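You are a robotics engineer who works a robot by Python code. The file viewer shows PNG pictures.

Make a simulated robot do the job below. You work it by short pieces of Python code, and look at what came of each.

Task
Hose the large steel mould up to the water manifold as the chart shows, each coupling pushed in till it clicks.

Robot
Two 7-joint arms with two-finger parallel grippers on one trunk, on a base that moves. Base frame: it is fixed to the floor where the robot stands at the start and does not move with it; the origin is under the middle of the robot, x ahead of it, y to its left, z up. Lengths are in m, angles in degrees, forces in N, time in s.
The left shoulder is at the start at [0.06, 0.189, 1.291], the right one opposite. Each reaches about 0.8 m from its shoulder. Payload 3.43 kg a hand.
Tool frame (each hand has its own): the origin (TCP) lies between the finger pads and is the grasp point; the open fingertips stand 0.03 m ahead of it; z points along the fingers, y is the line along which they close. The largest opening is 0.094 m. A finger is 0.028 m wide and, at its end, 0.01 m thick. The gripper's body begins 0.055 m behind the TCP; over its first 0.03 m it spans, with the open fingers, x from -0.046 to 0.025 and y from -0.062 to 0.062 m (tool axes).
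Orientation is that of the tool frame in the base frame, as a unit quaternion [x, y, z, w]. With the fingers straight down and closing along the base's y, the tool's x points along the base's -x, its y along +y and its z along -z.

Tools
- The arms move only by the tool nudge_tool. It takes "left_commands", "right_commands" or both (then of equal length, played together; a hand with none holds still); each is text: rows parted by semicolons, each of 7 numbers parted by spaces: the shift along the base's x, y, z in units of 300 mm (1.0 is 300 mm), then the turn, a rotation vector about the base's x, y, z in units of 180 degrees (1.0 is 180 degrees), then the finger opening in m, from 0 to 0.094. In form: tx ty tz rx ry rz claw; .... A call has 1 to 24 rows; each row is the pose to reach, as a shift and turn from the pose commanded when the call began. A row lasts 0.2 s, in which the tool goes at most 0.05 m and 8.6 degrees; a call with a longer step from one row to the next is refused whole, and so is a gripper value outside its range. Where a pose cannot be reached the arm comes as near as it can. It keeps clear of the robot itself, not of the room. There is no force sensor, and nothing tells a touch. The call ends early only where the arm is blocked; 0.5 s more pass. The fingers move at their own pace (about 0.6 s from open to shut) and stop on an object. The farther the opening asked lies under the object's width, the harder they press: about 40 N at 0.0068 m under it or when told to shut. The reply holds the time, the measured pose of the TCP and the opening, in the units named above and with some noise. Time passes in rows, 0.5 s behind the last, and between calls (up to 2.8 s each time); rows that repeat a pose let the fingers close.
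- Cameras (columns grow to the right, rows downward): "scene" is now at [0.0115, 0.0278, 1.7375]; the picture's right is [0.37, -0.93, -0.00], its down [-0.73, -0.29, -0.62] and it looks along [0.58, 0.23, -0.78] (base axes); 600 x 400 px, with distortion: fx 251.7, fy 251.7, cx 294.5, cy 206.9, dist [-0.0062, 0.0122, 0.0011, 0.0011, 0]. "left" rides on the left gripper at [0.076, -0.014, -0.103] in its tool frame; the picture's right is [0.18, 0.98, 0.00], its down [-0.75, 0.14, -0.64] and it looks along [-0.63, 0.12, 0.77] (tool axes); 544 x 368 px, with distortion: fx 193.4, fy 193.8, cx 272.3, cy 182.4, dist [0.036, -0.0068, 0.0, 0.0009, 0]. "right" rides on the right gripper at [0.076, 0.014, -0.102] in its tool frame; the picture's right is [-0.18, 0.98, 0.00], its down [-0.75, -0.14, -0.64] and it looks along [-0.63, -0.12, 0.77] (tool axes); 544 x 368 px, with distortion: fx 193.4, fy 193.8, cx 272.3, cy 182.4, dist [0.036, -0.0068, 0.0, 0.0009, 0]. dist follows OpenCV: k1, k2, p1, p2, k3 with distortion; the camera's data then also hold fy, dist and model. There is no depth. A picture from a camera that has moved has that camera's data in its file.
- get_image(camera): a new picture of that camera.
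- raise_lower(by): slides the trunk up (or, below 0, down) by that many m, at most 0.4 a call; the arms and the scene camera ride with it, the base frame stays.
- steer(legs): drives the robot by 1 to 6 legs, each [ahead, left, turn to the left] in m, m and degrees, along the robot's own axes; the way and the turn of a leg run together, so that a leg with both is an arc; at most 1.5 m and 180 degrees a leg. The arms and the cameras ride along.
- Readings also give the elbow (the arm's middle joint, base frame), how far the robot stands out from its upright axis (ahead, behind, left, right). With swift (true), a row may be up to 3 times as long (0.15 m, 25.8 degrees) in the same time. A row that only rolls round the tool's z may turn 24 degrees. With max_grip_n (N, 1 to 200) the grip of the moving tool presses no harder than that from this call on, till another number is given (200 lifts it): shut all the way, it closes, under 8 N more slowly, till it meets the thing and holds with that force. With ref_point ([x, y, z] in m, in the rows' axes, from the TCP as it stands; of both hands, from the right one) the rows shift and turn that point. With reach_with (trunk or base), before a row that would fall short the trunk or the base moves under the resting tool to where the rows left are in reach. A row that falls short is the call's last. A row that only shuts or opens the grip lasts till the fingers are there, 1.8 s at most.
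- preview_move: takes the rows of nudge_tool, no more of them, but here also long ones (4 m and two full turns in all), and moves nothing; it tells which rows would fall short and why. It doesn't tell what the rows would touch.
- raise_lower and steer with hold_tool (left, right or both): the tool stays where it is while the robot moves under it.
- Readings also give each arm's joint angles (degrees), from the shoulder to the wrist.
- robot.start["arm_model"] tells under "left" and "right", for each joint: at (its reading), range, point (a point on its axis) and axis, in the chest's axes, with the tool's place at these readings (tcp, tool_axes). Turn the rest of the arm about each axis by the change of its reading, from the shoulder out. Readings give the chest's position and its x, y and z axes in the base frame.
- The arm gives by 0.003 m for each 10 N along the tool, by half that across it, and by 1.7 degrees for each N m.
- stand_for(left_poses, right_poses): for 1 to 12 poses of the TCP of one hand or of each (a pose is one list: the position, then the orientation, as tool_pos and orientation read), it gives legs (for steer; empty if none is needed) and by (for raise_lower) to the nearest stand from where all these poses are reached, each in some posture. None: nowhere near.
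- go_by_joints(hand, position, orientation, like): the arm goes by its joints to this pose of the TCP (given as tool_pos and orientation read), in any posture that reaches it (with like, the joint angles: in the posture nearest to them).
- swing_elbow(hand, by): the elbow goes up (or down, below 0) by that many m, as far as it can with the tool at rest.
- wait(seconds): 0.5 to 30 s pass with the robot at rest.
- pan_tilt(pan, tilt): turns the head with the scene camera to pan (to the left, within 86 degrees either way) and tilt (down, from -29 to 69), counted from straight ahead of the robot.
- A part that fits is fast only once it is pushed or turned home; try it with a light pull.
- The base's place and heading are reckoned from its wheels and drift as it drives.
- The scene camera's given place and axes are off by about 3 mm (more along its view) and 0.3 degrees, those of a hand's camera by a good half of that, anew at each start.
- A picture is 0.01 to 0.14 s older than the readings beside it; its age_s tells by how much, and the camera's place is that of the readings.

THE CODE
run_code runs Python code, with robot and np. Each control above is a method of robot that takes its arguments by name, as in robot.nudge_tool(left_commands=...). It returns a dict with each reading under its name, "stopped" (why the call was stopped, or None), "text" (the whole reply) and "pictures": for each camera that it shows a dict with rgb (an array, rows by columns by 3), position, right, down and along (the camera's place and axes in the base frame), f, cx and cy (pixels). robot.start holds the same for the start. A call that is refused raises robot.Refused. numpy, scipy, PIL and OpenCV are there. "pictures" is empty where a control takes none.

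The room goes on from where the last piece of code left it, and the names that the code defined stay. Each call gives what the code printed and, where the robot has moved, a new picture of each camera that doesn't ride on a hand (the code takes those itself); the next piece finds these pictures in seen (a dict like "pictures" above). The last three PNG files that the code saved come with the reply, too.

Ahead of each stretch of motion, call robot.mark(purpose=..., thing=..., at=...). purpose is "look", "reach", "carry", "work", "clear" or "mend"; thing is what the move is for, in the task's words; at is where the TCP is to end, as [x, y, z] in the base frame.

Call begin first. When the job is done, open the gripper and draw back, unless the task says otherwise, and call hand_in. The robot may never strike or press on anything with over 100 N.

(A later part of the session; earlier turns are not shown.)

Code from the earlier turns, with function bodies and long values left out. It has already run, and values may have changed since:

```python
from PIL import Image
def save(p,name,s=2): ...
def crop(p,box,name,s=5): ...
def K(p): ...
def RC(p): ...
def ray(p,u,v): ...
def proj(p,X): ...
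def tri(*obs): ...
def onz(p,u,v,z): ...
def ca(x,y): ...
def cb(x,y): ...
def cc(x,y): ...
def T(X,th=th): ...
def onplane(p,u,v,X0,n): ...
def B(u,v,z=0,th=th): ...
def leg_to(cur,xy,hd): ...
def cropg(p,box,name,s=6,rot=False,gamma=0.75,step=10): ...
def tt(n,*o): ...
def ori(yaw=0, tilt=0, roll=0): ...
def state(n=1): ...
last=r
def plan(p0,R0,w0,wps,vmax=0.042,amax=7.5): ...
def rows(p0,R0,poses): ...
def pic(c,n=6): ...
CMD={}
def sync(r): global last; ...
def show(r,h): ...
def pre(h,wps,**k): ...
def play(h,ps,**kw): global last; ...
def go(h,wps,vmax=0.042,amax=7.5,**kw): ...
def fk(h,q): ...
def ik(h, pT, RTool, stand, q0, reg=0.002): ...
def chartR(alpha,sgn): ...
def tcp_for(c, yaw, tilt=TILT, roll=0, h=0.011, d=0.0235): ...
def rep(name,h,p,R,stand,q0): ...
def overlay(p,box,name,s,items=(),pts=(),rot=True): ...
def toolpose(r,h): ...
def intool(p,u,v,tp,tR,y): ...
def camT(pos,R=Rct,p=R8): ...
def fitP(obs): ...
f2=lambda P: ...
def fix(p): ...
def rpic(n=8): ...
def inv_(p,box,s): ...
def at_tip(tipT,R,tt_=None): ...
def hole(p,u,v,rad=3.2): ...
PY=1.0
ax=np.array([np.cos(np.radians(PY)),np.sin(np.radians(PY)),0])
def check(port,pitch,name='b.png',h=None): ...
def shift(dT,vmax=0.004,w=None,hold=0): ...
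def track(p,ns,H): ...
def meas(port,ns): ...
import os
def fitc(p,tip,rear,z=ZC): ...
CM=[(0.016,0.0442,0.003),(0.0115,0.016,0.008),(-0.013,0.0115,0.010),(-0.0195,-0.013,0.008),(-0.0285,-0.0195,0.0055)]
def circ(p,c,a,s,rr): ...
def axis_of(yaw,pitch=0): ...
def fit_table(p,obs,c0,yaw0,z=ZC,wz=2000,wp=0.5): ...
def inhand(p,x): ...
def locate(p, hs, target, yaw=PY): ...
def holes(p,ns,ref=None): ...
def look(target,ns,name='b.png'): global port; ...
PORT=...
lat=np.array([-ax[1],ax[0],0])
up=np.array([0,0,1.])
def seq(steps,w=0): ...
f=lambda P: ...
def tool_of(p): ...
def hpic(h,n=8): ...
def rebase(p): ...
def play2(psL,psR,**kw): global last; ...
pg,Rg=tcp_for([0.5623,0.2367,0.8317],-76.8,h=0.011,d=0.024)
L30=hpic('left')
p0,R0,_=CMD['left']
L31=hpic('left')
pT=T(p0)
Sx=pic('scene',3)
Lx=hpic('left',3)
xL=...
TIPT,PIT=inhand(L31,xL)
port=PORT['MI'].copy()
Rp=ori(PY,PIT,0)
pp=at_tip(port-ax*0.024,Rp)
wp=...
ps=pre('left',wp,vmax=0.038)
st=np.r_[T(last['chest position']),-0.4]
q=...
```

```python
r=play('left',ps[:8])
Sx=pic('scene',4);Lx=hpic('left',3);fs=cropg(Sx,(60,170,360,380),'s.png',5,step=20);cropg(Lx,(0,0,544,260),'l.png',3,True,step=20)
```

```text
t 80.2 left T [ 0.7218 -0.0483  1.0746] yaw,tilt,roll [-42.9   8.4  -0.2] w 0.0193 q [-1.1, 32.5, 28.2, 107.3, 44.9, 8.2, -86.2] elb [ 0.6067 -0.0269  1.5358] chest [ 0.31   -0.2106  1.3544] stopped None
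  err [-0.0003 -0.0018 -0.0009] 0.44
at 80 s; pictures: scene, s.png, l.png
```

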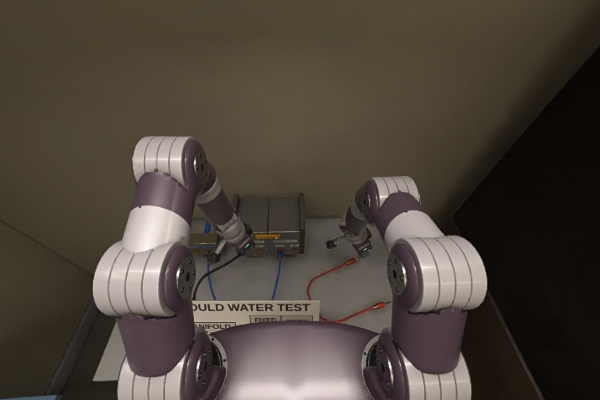

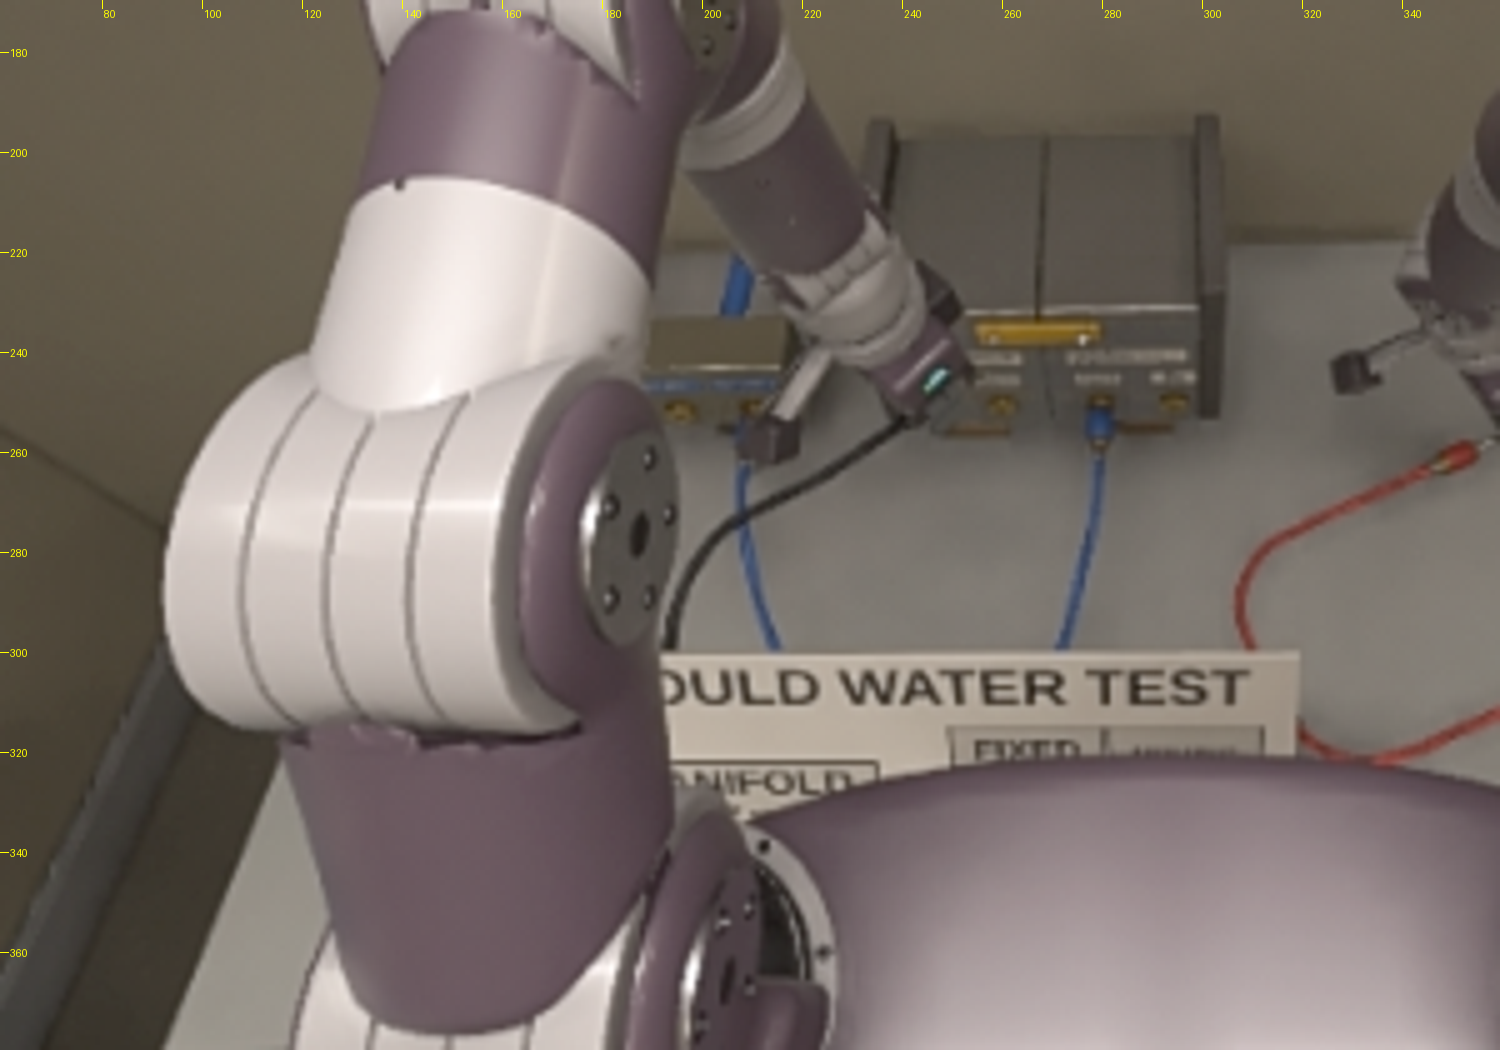

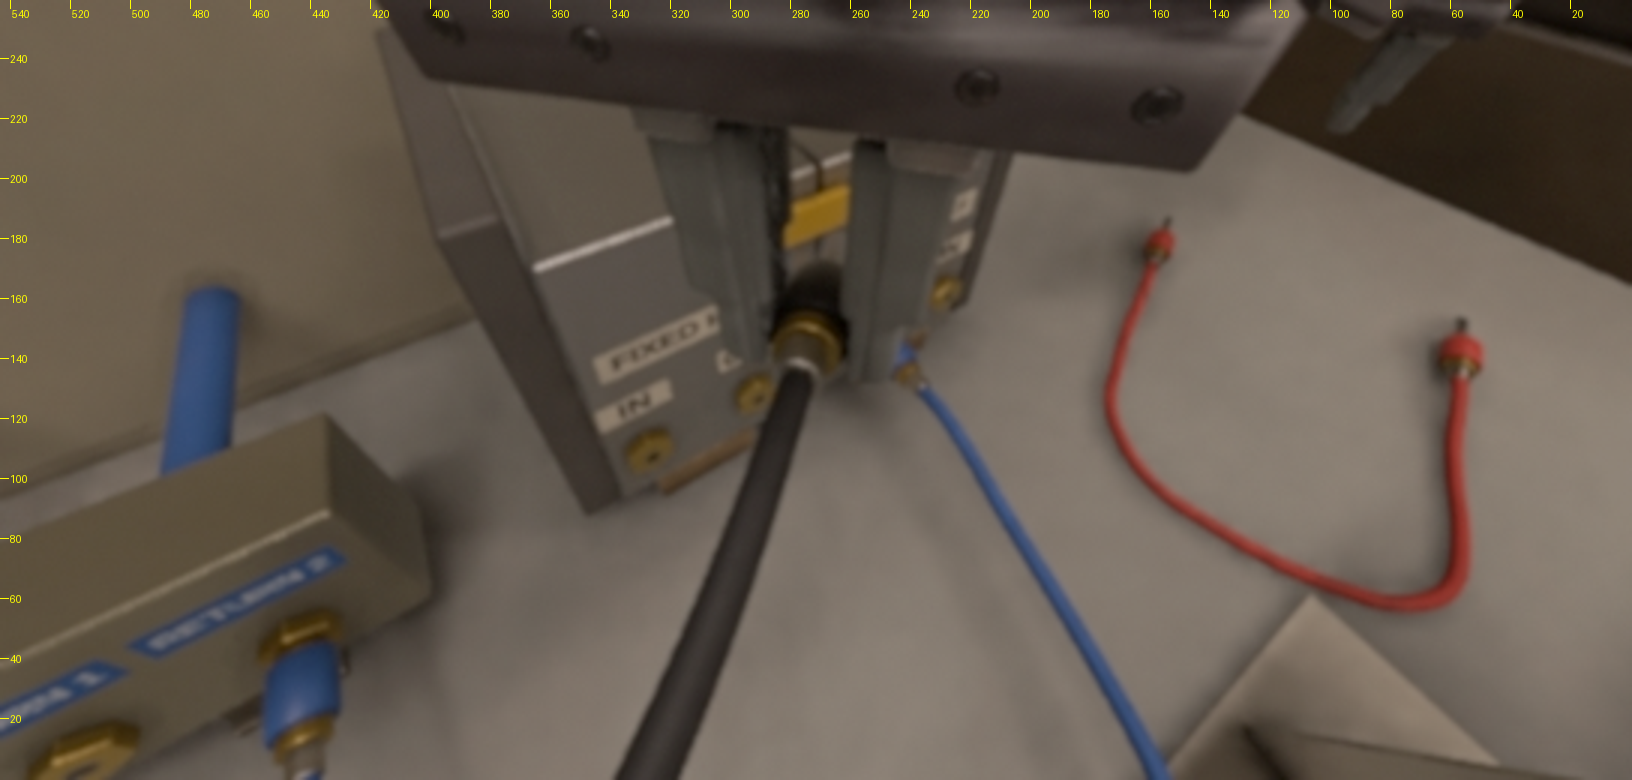

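```python
r=play('left',ps[8:])
S32=pic('scene',4);L32=hpic('left');fs=cropg(S32,(60,170,360,380),'s.png',5,step=20);fl=cropg(L32,(0,0,544,260),'l.png',3,True,step=20);cropg(L32,(235,110,305,215),'b.png',10,True,gamma=0.55)
```

```text
t 82.9 left T [ 0.7265 -0.2127  0.908 ] yaw,tilt,roll [ 0.7 25.2  0.1] w 0.0193 q [-35.7, 44.3, 86.5, 29.9, 84.6, -14.9, -50.8] elb [ 0.5355 -0.143   1.3376] chest [ 0.3095 -0.2109  1.3542] stopped None
  err [ 0.0006 -0.0012 -0.001 ] 0.33
at 83 s; pictures: scene, s.png, l.png, b.png
```

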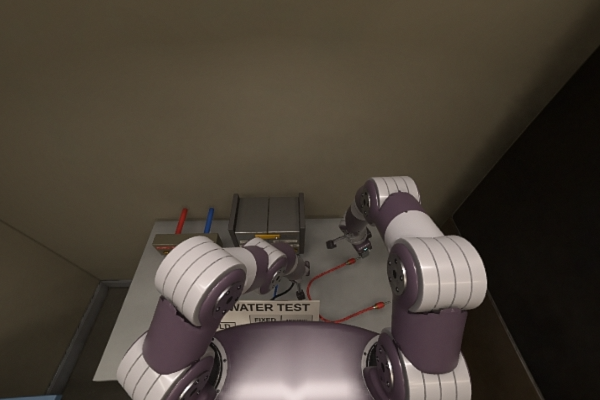

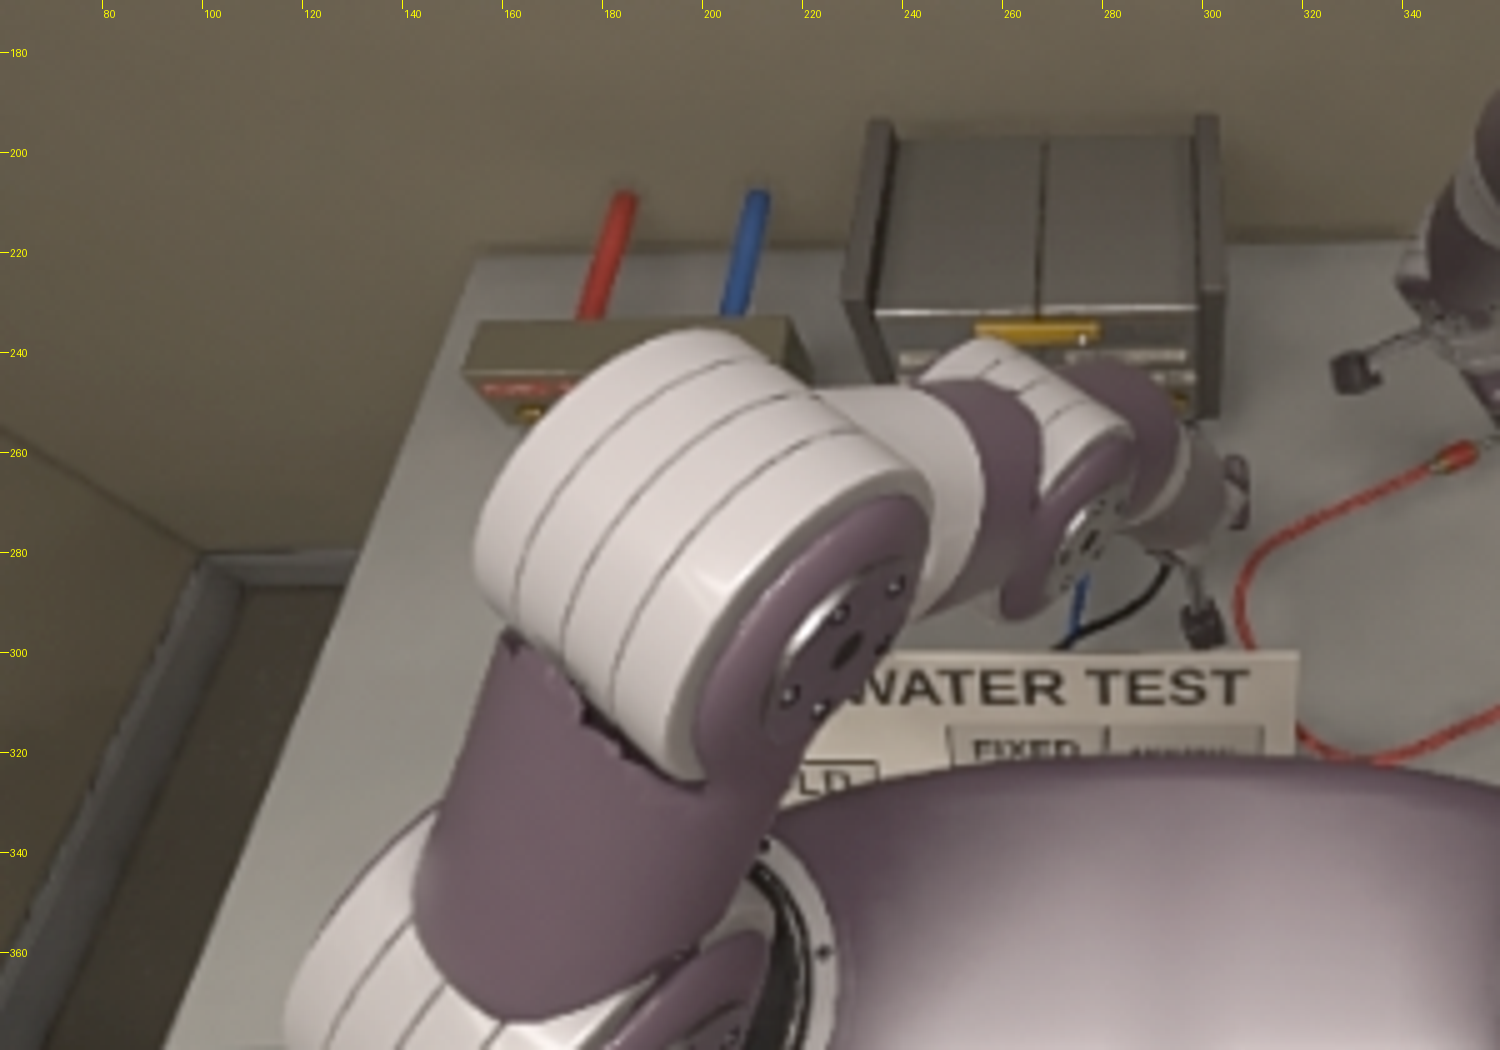

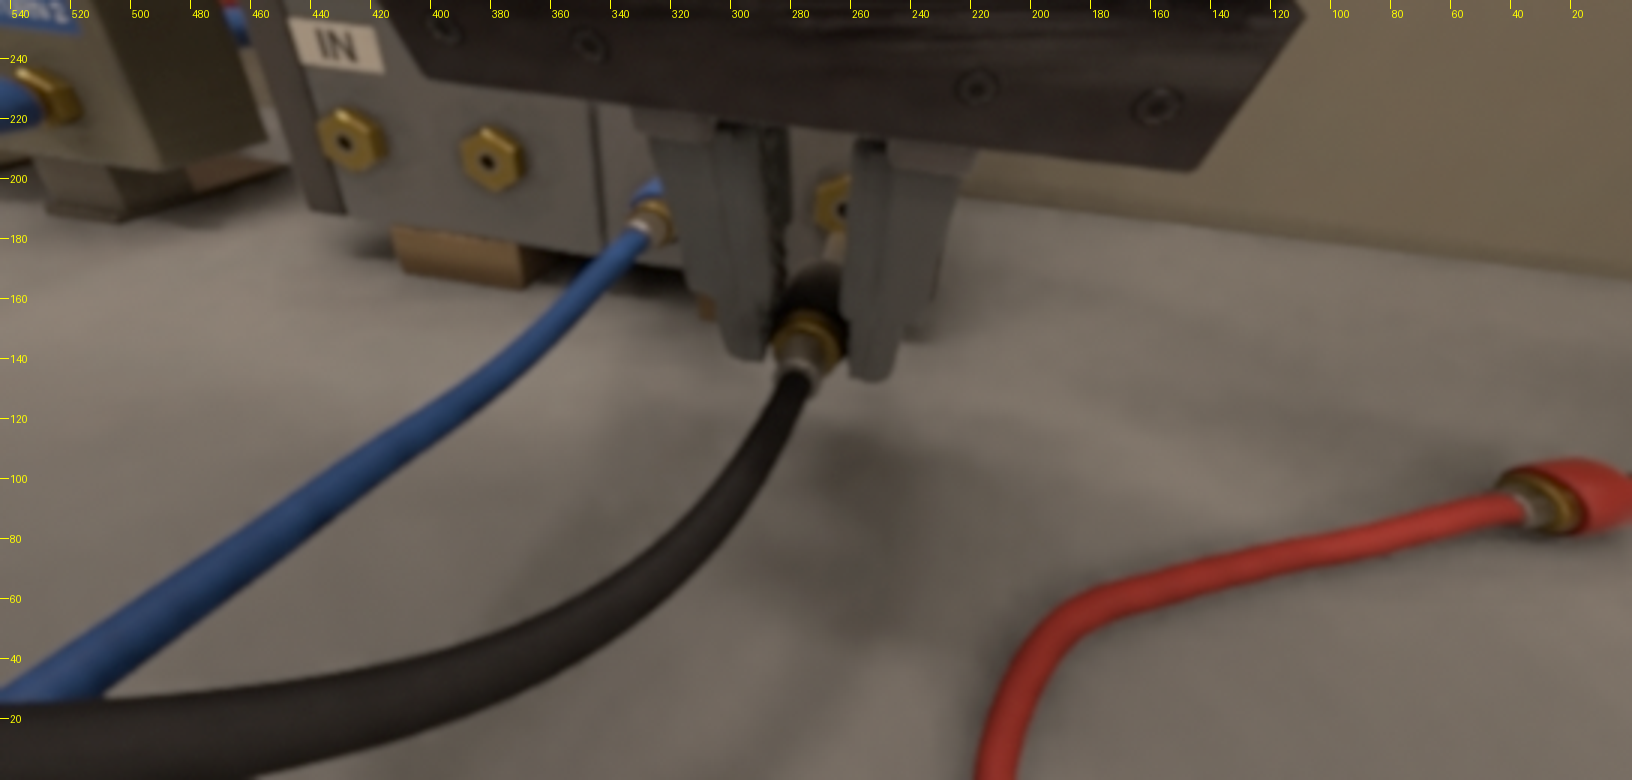

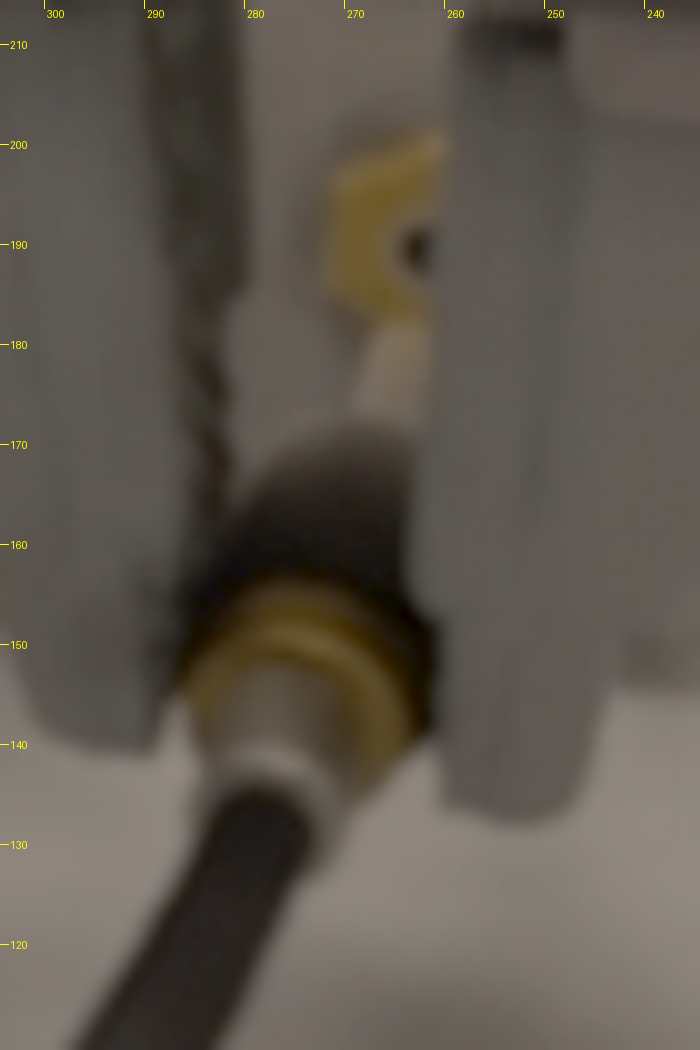

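```python
def look(h,target,ns,extra=None,p=None,name='b.png'):
    p=p or hpic(h);ref={n:PORT[n]+(port-PORT[target]) for n in PORT};hs=holes(p,ns,ref)
    if extra:hs[target]=extra
    X=locate(p,hs,target);tp,tR=tool_of(p);tip=tp+tR.apply(TIPT);a0=tR.apply([-np.cos(np.radians(PIT)),0,np.sin(np.radians(PIT))])
    d=T(tip)-X;print('  depth %.4f side %.4f up %.4f'%(d@ax,d@lat,d[2]),'axis',T(a0),'lag',T(CMD[h][0]-tp))
    box=(255,115,305,205) if h=='right' else (242,115,292,205)
    overlay(p,box,'t1.png',11,[(tip-a0*0.0442,a0,CM[:1])],[B(*X)]);cropg(p,box,'t2.png',11,True,gamma=0.5)
    Image.fromarray(np.hstack([np.array(Image.open('t1.png')),np.array(Image.open('t2.png'))])).save(name);os.remove('t1.png');os.remove('t2.png')
    return p,X,d
def seq(h,steps,w=0):
    p0,R0,_=CMD[h];return play(h,[(p0+B(*(ax*a+lat*s+up*z)),R0,w) for a,s,z in steps])
PIT=24.5;TIPT=np.array([-0.0400,0.0005,0.0435])
_,X0,_=look('left','MI',['FI','FO'],p=L32)
_,X,d=look('left','MI',['FI','FO'],extra=(261.8,189.6),p=L32)
```

```text
locate MI [ 0.8062 -0.2111  0.8854] [ 0.   -0.03 -0.    0.03]
  depth -0.0254 side -0.0006 up -0.0001 axis [0.9999 0.0117 0.0123] lag [-0.0001  0.0019  0.0014]
locate MI [ 0.8059 -0.2114  0.8855] [ 0.02  0.02 -0.04  0.06  0.02 -0.08]
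  depth -0.0252 side -0.0004 up -0.0002 axis [0.9999 0.0117 0.0123] lag [-0.0001  0.0019  0.0014]
at 83 s; pictures: b.png
```

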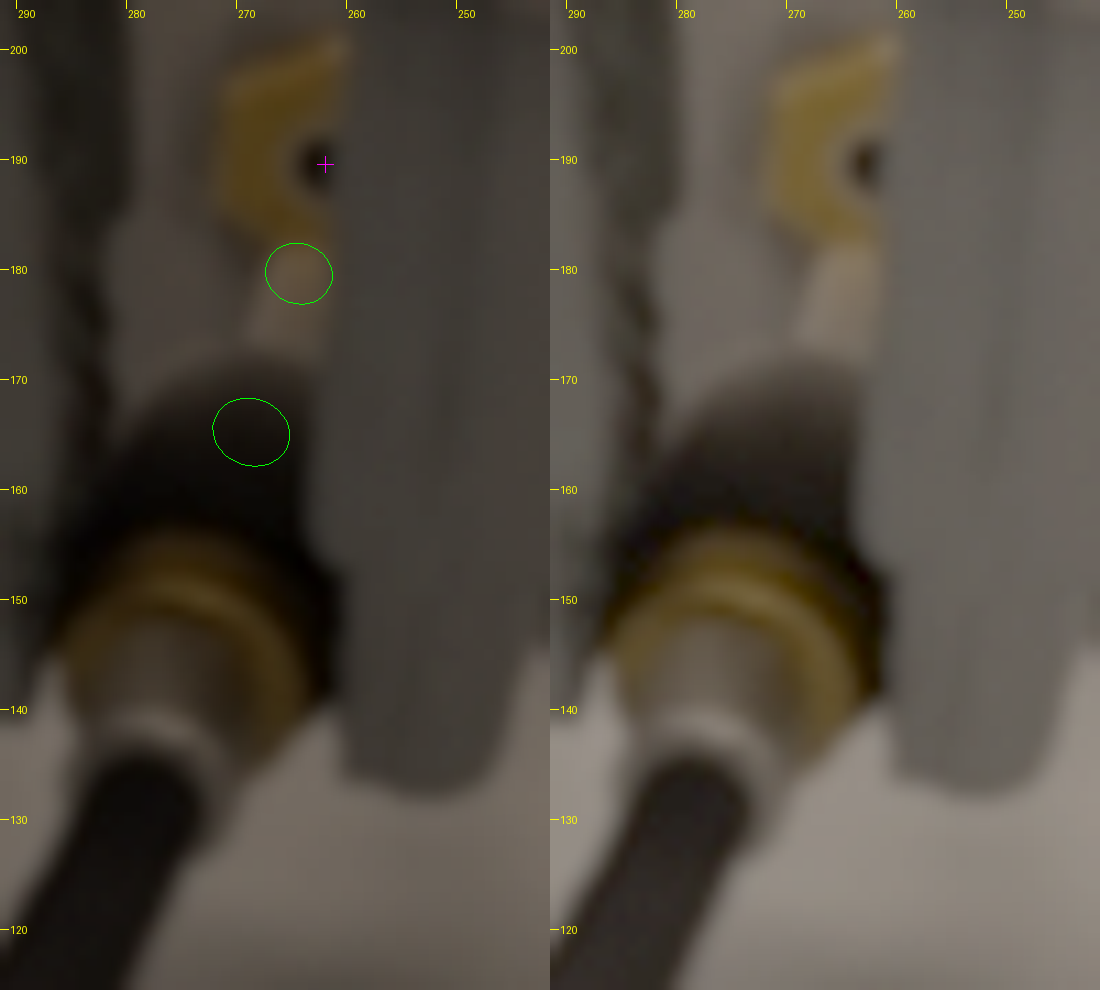

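```python
port=X.copy();rebase(L32);Rp=ori(PY,PIT,0)
robot.mark(purpose='work',thing='black hose coupling into MOVING HALF IN',at=at_tip(port+ax*0.028,Rp).tolist())
r=go('left',[(at_tip(port-ax*0.004,Rp),Rp,0)],vmax=0.01)
L33,X,d=look('left','MI',['FI','FO'])
```

```text
t 83.9 left T [ 0.7462 -0.2117  0.9069] yaw,tilt,roll [ 1.1 24.6 -0.3] w 0.0193 q [-33.2, 47.8, 79.3, 33.0, 86.0, -13.4, -54.1] elb [ 0.5507 -0.1404  1.3419] chest [ 0.3098 -0.2109  1.3542] stopped None
  err [-0.0013  0.0012 -0.0016] 0.33
locate MI [ 0.8041 -0.2111  0.8851] [ 0.01 -0.07 -0.01  0.07]
  depth -0.0035 side 0.0019 up -0.0009 axis [0.9998 0.0206 0.001 ] lag [ 0.0013 -0.0021  0.0014]
at 84 s; pictures: scene, b.png
```

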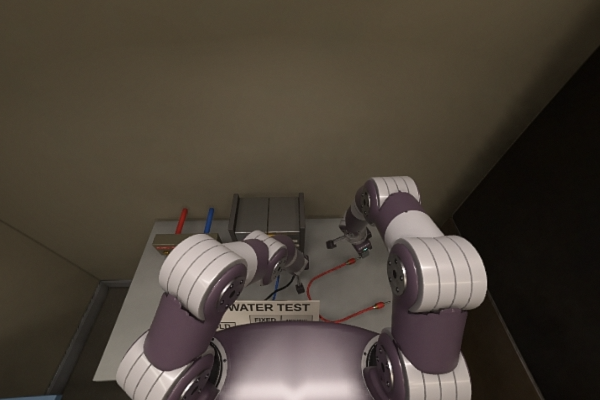

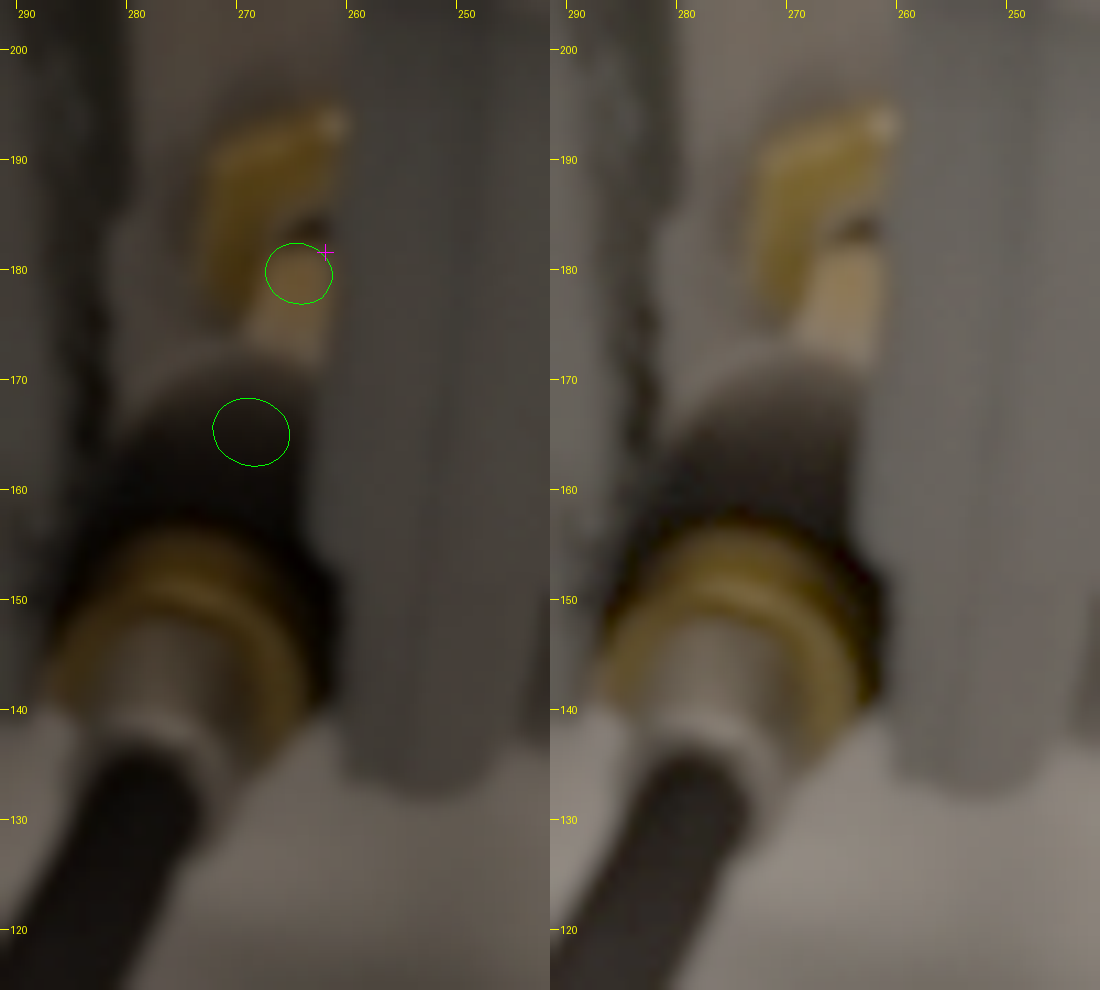

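```python
r=seq('left',[(0.0005,-0.0015,0.0006),(0.003,-0.0015,0.0006),(0.007,-0.0015,0.0006),(0.012,-0.0015,0.0006)])
L34,X,d=look('left','MI',['FI','FO'])
```

```text
t 84.9 left T [ 0.7581 -0.2127  0.9101] yaw,tilt,roll [ 1.3 24.6 -0.2] w 0.0193 q [-32.4, 49.8, 74.7, 35.1, 87.2, -13.3, -55.9] elb [ 0.5627 -0.1431  1.3379] chest [ 0.3096 -0.2105  1.3542] stopped None
  err [-0.0014  0.0015  0.001 ] 0.42
locate MI [ 0.8059 -0.2124  0.8846] [ 0.01 -0.05 -0.01  0.05]
  depth 0.0072 side 0.0006 up 0.0007 axis [ 0.9998  0.0209 -0.0005] lag [ 0.0009 -0.0009  0.0008]
at 85 s; pictures: scene, b.png
```

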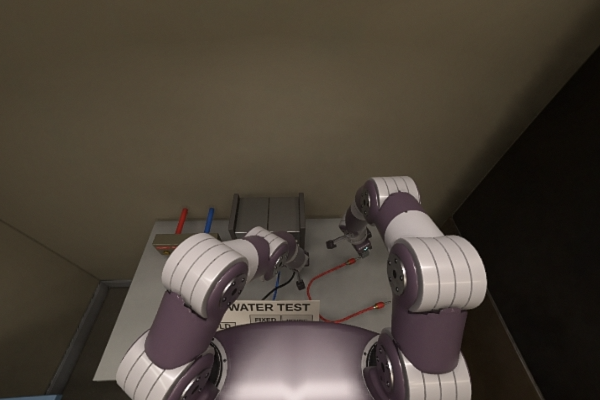

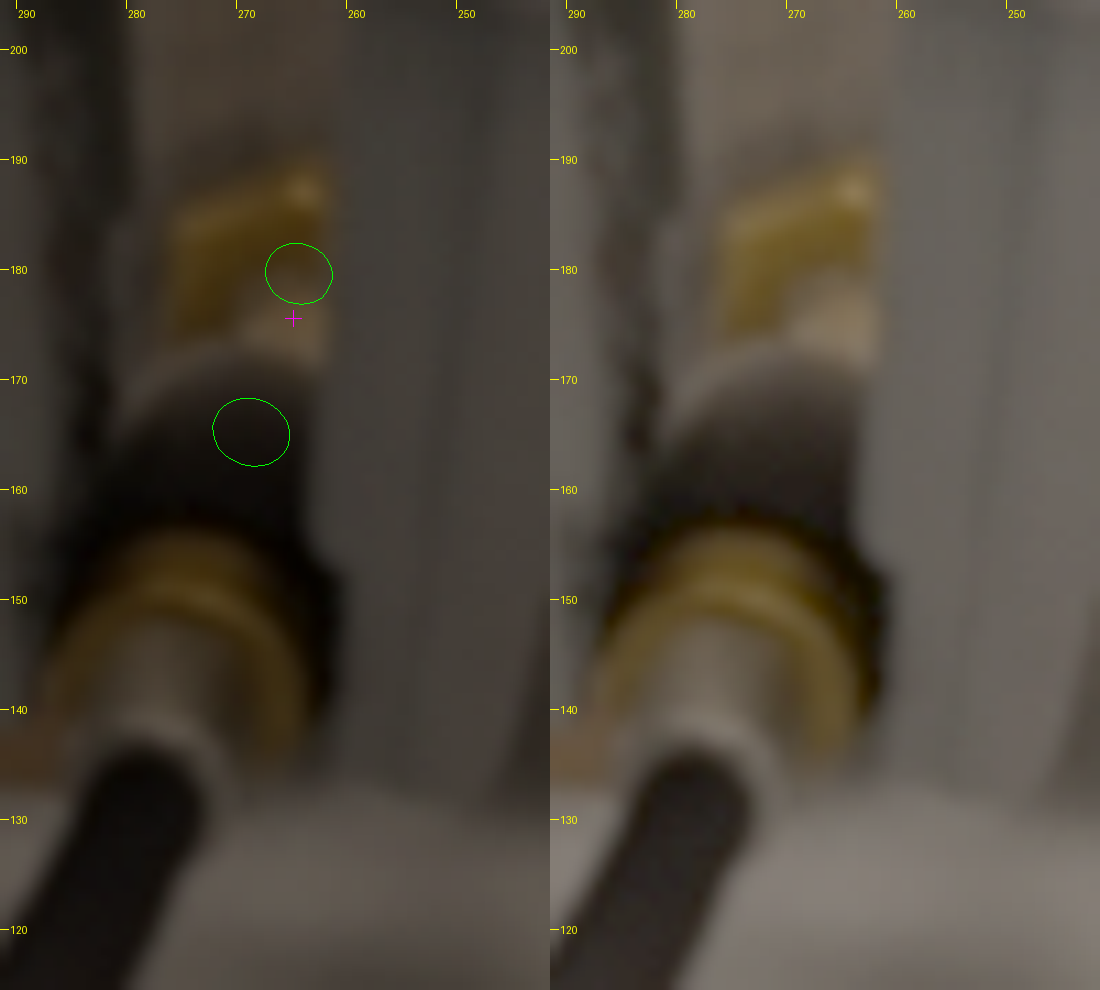

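```python
HOME=lambda D:[(a*D/0.028,0,0) for a in(0.005,0.010,0.015,0.019,0.022,0.025,0.028)]
r=seq('left',HOME(0.0285))
L35,X,d=look('left','MI',['FI','FO'])
```

```text
t 86.7 left T [ 0.7777 -0.2122  0.9096] yaw,tilt,roll [ 1.  23.8 -0.1] w 0.0193 q [-30.2, 55.5, 63.0, 40.9, 90.1, -11.8, -61.1] elb [ 0.5863 -0.147   1.3392] chest [ 0.306  -0.2097  1.3534] stopped None
  err [-0.0103  0.0015  0.0005] 0.75
locate MI [ 0.8053 -0.21    0.8843] [-0.01  0.05  0.01 -0.05]
  depth 0.0268 side -0.0000 up -0.0000 axis [ 0.9997  0.0187 -0.015 ] lag [ 0.01   -0.0027  0.001 ]
at 87 s; pictures: scene, b.png
```

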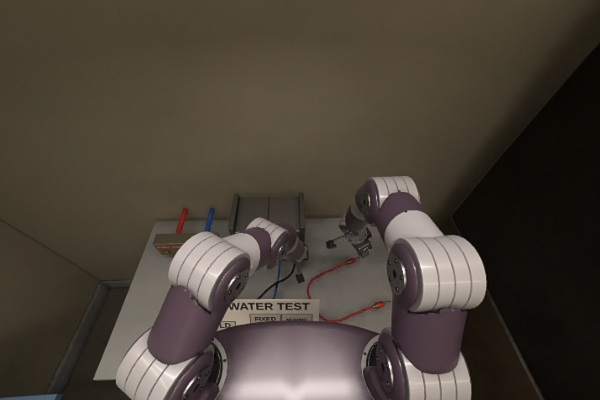

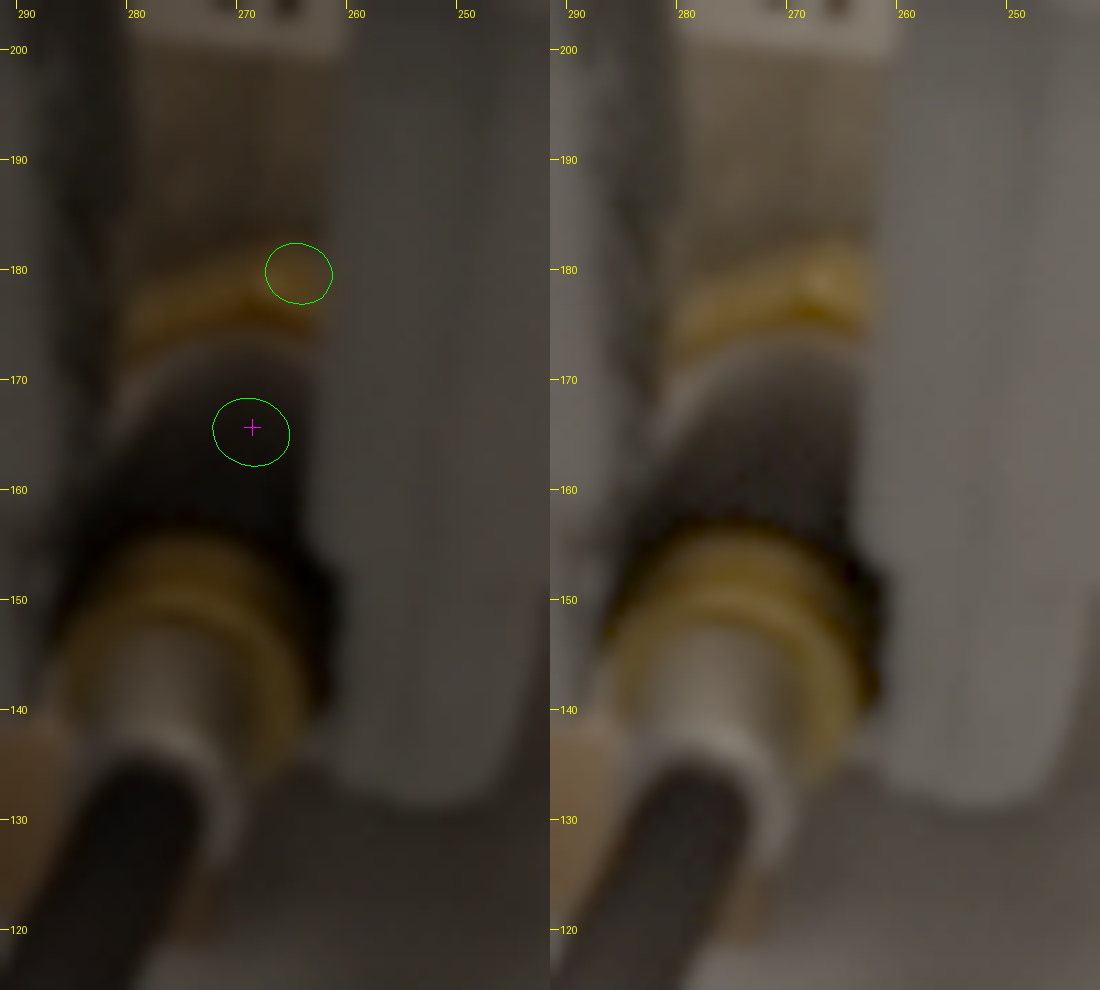

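```python
r=seq('left',[(-0.005,0,0),(-0.010,0,0),(-0.0138,0,0)])
L36,X,d=look('left','MI',['FI','FO'])
```

```text
t 87.5 left T [ 0.7772 -0.2125  0.9095] yaw,tilt,roll [ 1.3 24.9 -0. ] w 0.0193 q [-31.1, 53.2, 68.2, 37.5, 87.8, -13.0, -57.9] elb [ 0.5775 -0.1468  1.3374] chest [ 0.3107 -0.2104  1.3539] stopped None
  err [0.0029 0.0014 0.0004] 0.44
locate MI [ 0.8058 -0.2109  0.8845] [-0.01  0.06  0.01 -0.06]
  depth 0.0266 side -0.0002 up 0.0011 axis [0.9997 0.0238 0.0055] lag [-0.0036 -0.0016  0.0008]
at 88 s; pictures: scene, b.png
```

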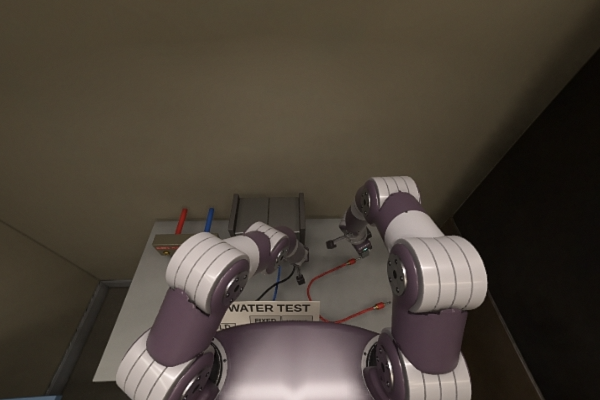

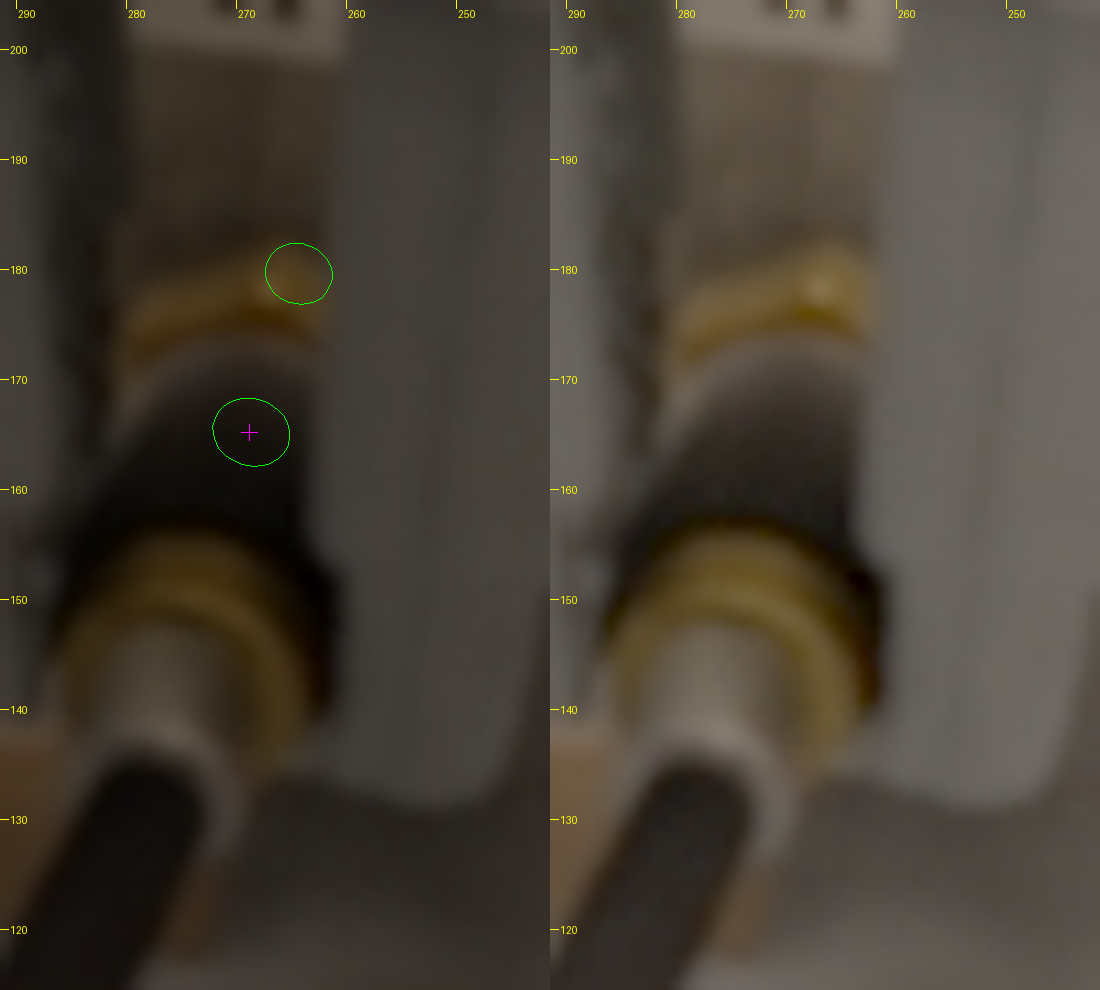

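```python
def release(h,wps,w=0.036):
    p0,R0,_=CMD[h];p1=p0+B(*(ax*0.004))
    ps=[(p1,R0,0.0),(p1,R0,w)]+plan(p1,R0,w,[(p1+B(-0.02,0,0.05),R0,w)]+wps)
    t=robot.preview_move(**{h+'_commands':rows(p0,R0,ps[:24])})['text'];print(len(ps),t);return ps,t
ps,t=release('left',[(B(0.725,-0.16,1.03),ori(5,8,0),0.045),(B(0.70,-0.03,1.07),ori(45,0,0),0.05),(B(0.69,0.10,1.06),ori(100,8,0),0.05)])
robot.mark(purpose='reach',thing='black hose, other coupling',at=B(0.6,0.25,0.856).tolist())
if 'every row' in t:r=play('left',ps)
S37=pic('scene',4);L37=hpic('left');fl=cropg(L37,(0,0,544,260),'l.png',3,True,step=20)
```

```text
20 left hand would fall short: row 11, 12, 13 (row 11: joint 5 at its end (1 is at the shoulder); short by 0.022 m and 7.0 degrees; another posture of the arm reaches the last pose; with reach_with the robot looks for a place from which the rows are in reach)
at 88 s; pictures: scene, l.png
```

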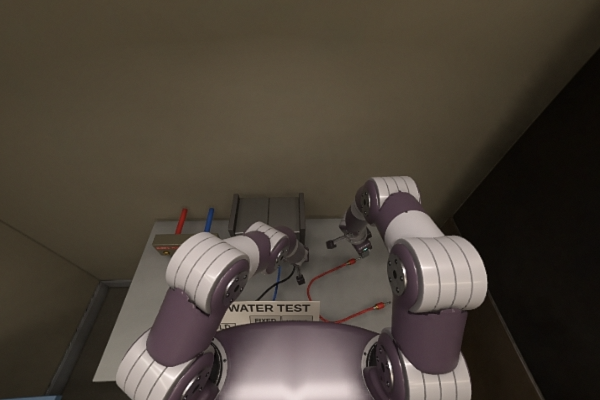

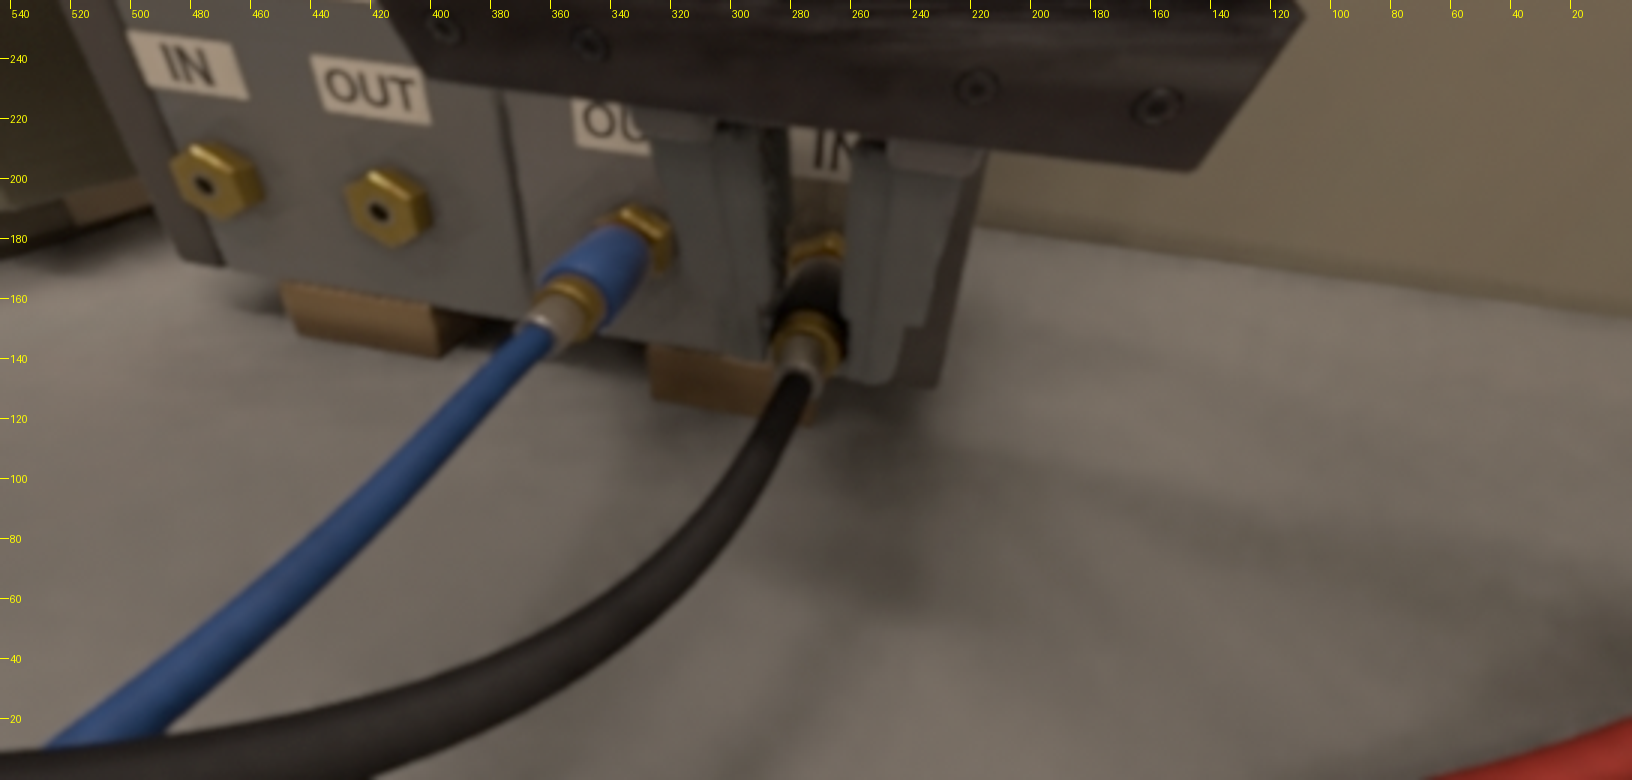

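```python
def sim(h,ps):
    q=np.array(last[h+'_joint angles']);st=np.r_[T(last['chest position']),-0.4]
    for p_,R__,w in ps:
        q,ep,er,pts=ik(h,T(p_),R__,st,q,reg=0.004);print(np.round(q).astype(int),round(ep,4),round(er,2),pts[3].round(2),pts[5].round(2),T(p_).round(2))
A=[(B(0.73,-0.13,1.0),ori(-5,24,0),0.045),(B(0.72,-0.02,1.04),ori(0,14,0),0.05),(B(0.70,0.04,1.06),ori(35,0,0),0.05),(B(0.69,0.11,1.06),ori(100,8,0),0.05)]
Bv=[(B(0.73,-0.17,1.0),ori(-15,17,0),0.045),(B(0.72,-0.08,1.06),ori(-15,4,-3),0.05),(B(0.70,0.02,1.07),ori(35,0,0),0.05),(B(0.69,0.11,1.06),ori(100,8,0),0.05)]
psA,tA=release('left',A);psB,tB=release('left',Bv)
sim('left',psA)
```

```text
24 every row is in reach
25 every row is in reach
[-31  54  67  38  88 -13 -59] 0.0 0.0 [ 0.58 -0.15  1.34] [ 0.69 -0.22  1.1 ] [ 0.78 -0.21  0.91]
[-31  54  67  38  88 -13 -59] 0.0 0.0 [ 0.58 -0.15  1.34] [ 0.69 -0.22  1.1 ] [ 0.78 -0.21  0.91]
[-31  49  69  42  89 -13 -58] 0.0 0.0 [ 0.58 -0.15  1.36] [ 0.69 -0.22  1.11] [ 0.77 -0.22  0.93]
[-32  36  76  48  88 -13 -57] 0.0 0.0 [ 0.56 -0.14  1.39] [ 0.67 -0.21  1.15] [ 0.76 -0.21  0.96]
[-28  23  88  49  81 -11 -57] 0.0 0.0 [ 0.55 -0.12  1.41] [ 0.66 -0.18  1.17] [ 0.74 -0.18  0.98]
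[-22  14  93  53  61  -8 -44] 0.0 0.01 [ 0.54 -0.09  1.43] [ 0.65 -0.14  1.18] [ 0.73 -0.14  1.  ]
[-15   8  93  60  56  -5 -45] 0.0 0.0 [ 0.54 -0.07  1.45] [ 0.65 -0.1   1.2 ] [ 0.73 -0.1   1.01]
[ -8   7  87  68  54  -2 -48] 0.0 0.0 [ 0.54 -0.05  1.47] [ 0.66 -0.06  1.22] [ 0.72 -0.07  1.02]
[ -1  11  75  79  51   0 -51] 0.0 0.0 [ 0.56 -0.03  1.49] [ 0.67 -0.03  1.23] [ 0.72 -0.03  1.04]
[  3  19  60  90  52   0 -49] 0.0 0.0 [ 0.58 -0.01  1.5 ] [ 0.67 -0.01  1.25] [ 0.72 -0.01  1.04]
[  5  26  46  99  55   0 -47] 0.0 0.0 [ 0.6  -0.    1.51] [0.68 0.   1.25] [0.71 0.01 1.05]
[  7  36  27 110  58   0 -46] 0.0 0.0 [0.62 0.01 1.52] [0.68 0.01 1.26] [0.71 0.02 1.05]
[  9  56 -10 130  71   0 -54] 0.0002 0.11 [0.64 0.02 1.53] [0.69 0.02 1.26] [0.7  0.03 1.06]
[ 10  56 -10 129  -1   5  23] 0.0 0.03 [0.64 0.02 1.53] [0.7  0.03 1.26] [0.7  0.04 1.06]
[ 12  56 -10 128  -4   6  32] 0.0 0.0 [0.63 0.03 1.53] [0.7  0.04 1.26] [0.7  0.05 1.06]
[ 13  55  -9 128 -13   6  47] 0.0 0.0 [0.63 0.04 1.53] [0.7  0.05 1.26] [0.7  0.05 1.06]
[ 14  54  -7 127 -23   5  63] 0.0 0.01 [0.63 0.04 1.53] [0.69 0.05 1.26] [0.7  0.06 1.06]
[ 15  52  -3 125 -33   6  79] 0.0 0.01 [0.63 0.04 1.53] [0.69 0.06 1.26] [0.69 0.07 1.06]
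[ 16  49   2 122 -39   6  91] 0.0 0.0 [0.63 0.05 1.53] [0.69 0.06 1.26] [0.69 0.08 1.06]
[ 16  47   7 119 -42   7 101] 0.0 0.0 [0.63 0.05 1.53] [0.69 0.07 1.26] [0.69 0.09 1.06]
[ 17  45  10 117 -44   8 109] 0.0 0.0 [0.62 0.05 1.53] [0.69 0.07 1.26] [0.69 0.09 1.06]
[ 18  44  13 115 -45   9 116] 0.0 0.0 [0.62 0.06 1.53] [0.69 0.08 1.26] [0.69 0.1  1.06]
[ 18  43  14 113 -44  11 123] 0.0 0.0 [0.62 0.06 1.52] [0.69 0.08 1.26] [0.69 0.11 1.06]
[ 18  43  15 112 -44  11 126] 0.0 0.0 [0.62 0.06 1.52] [0.69 0.08 1.26] [0.69 0.11 1.06]
at 88 s; pictures: scene
```

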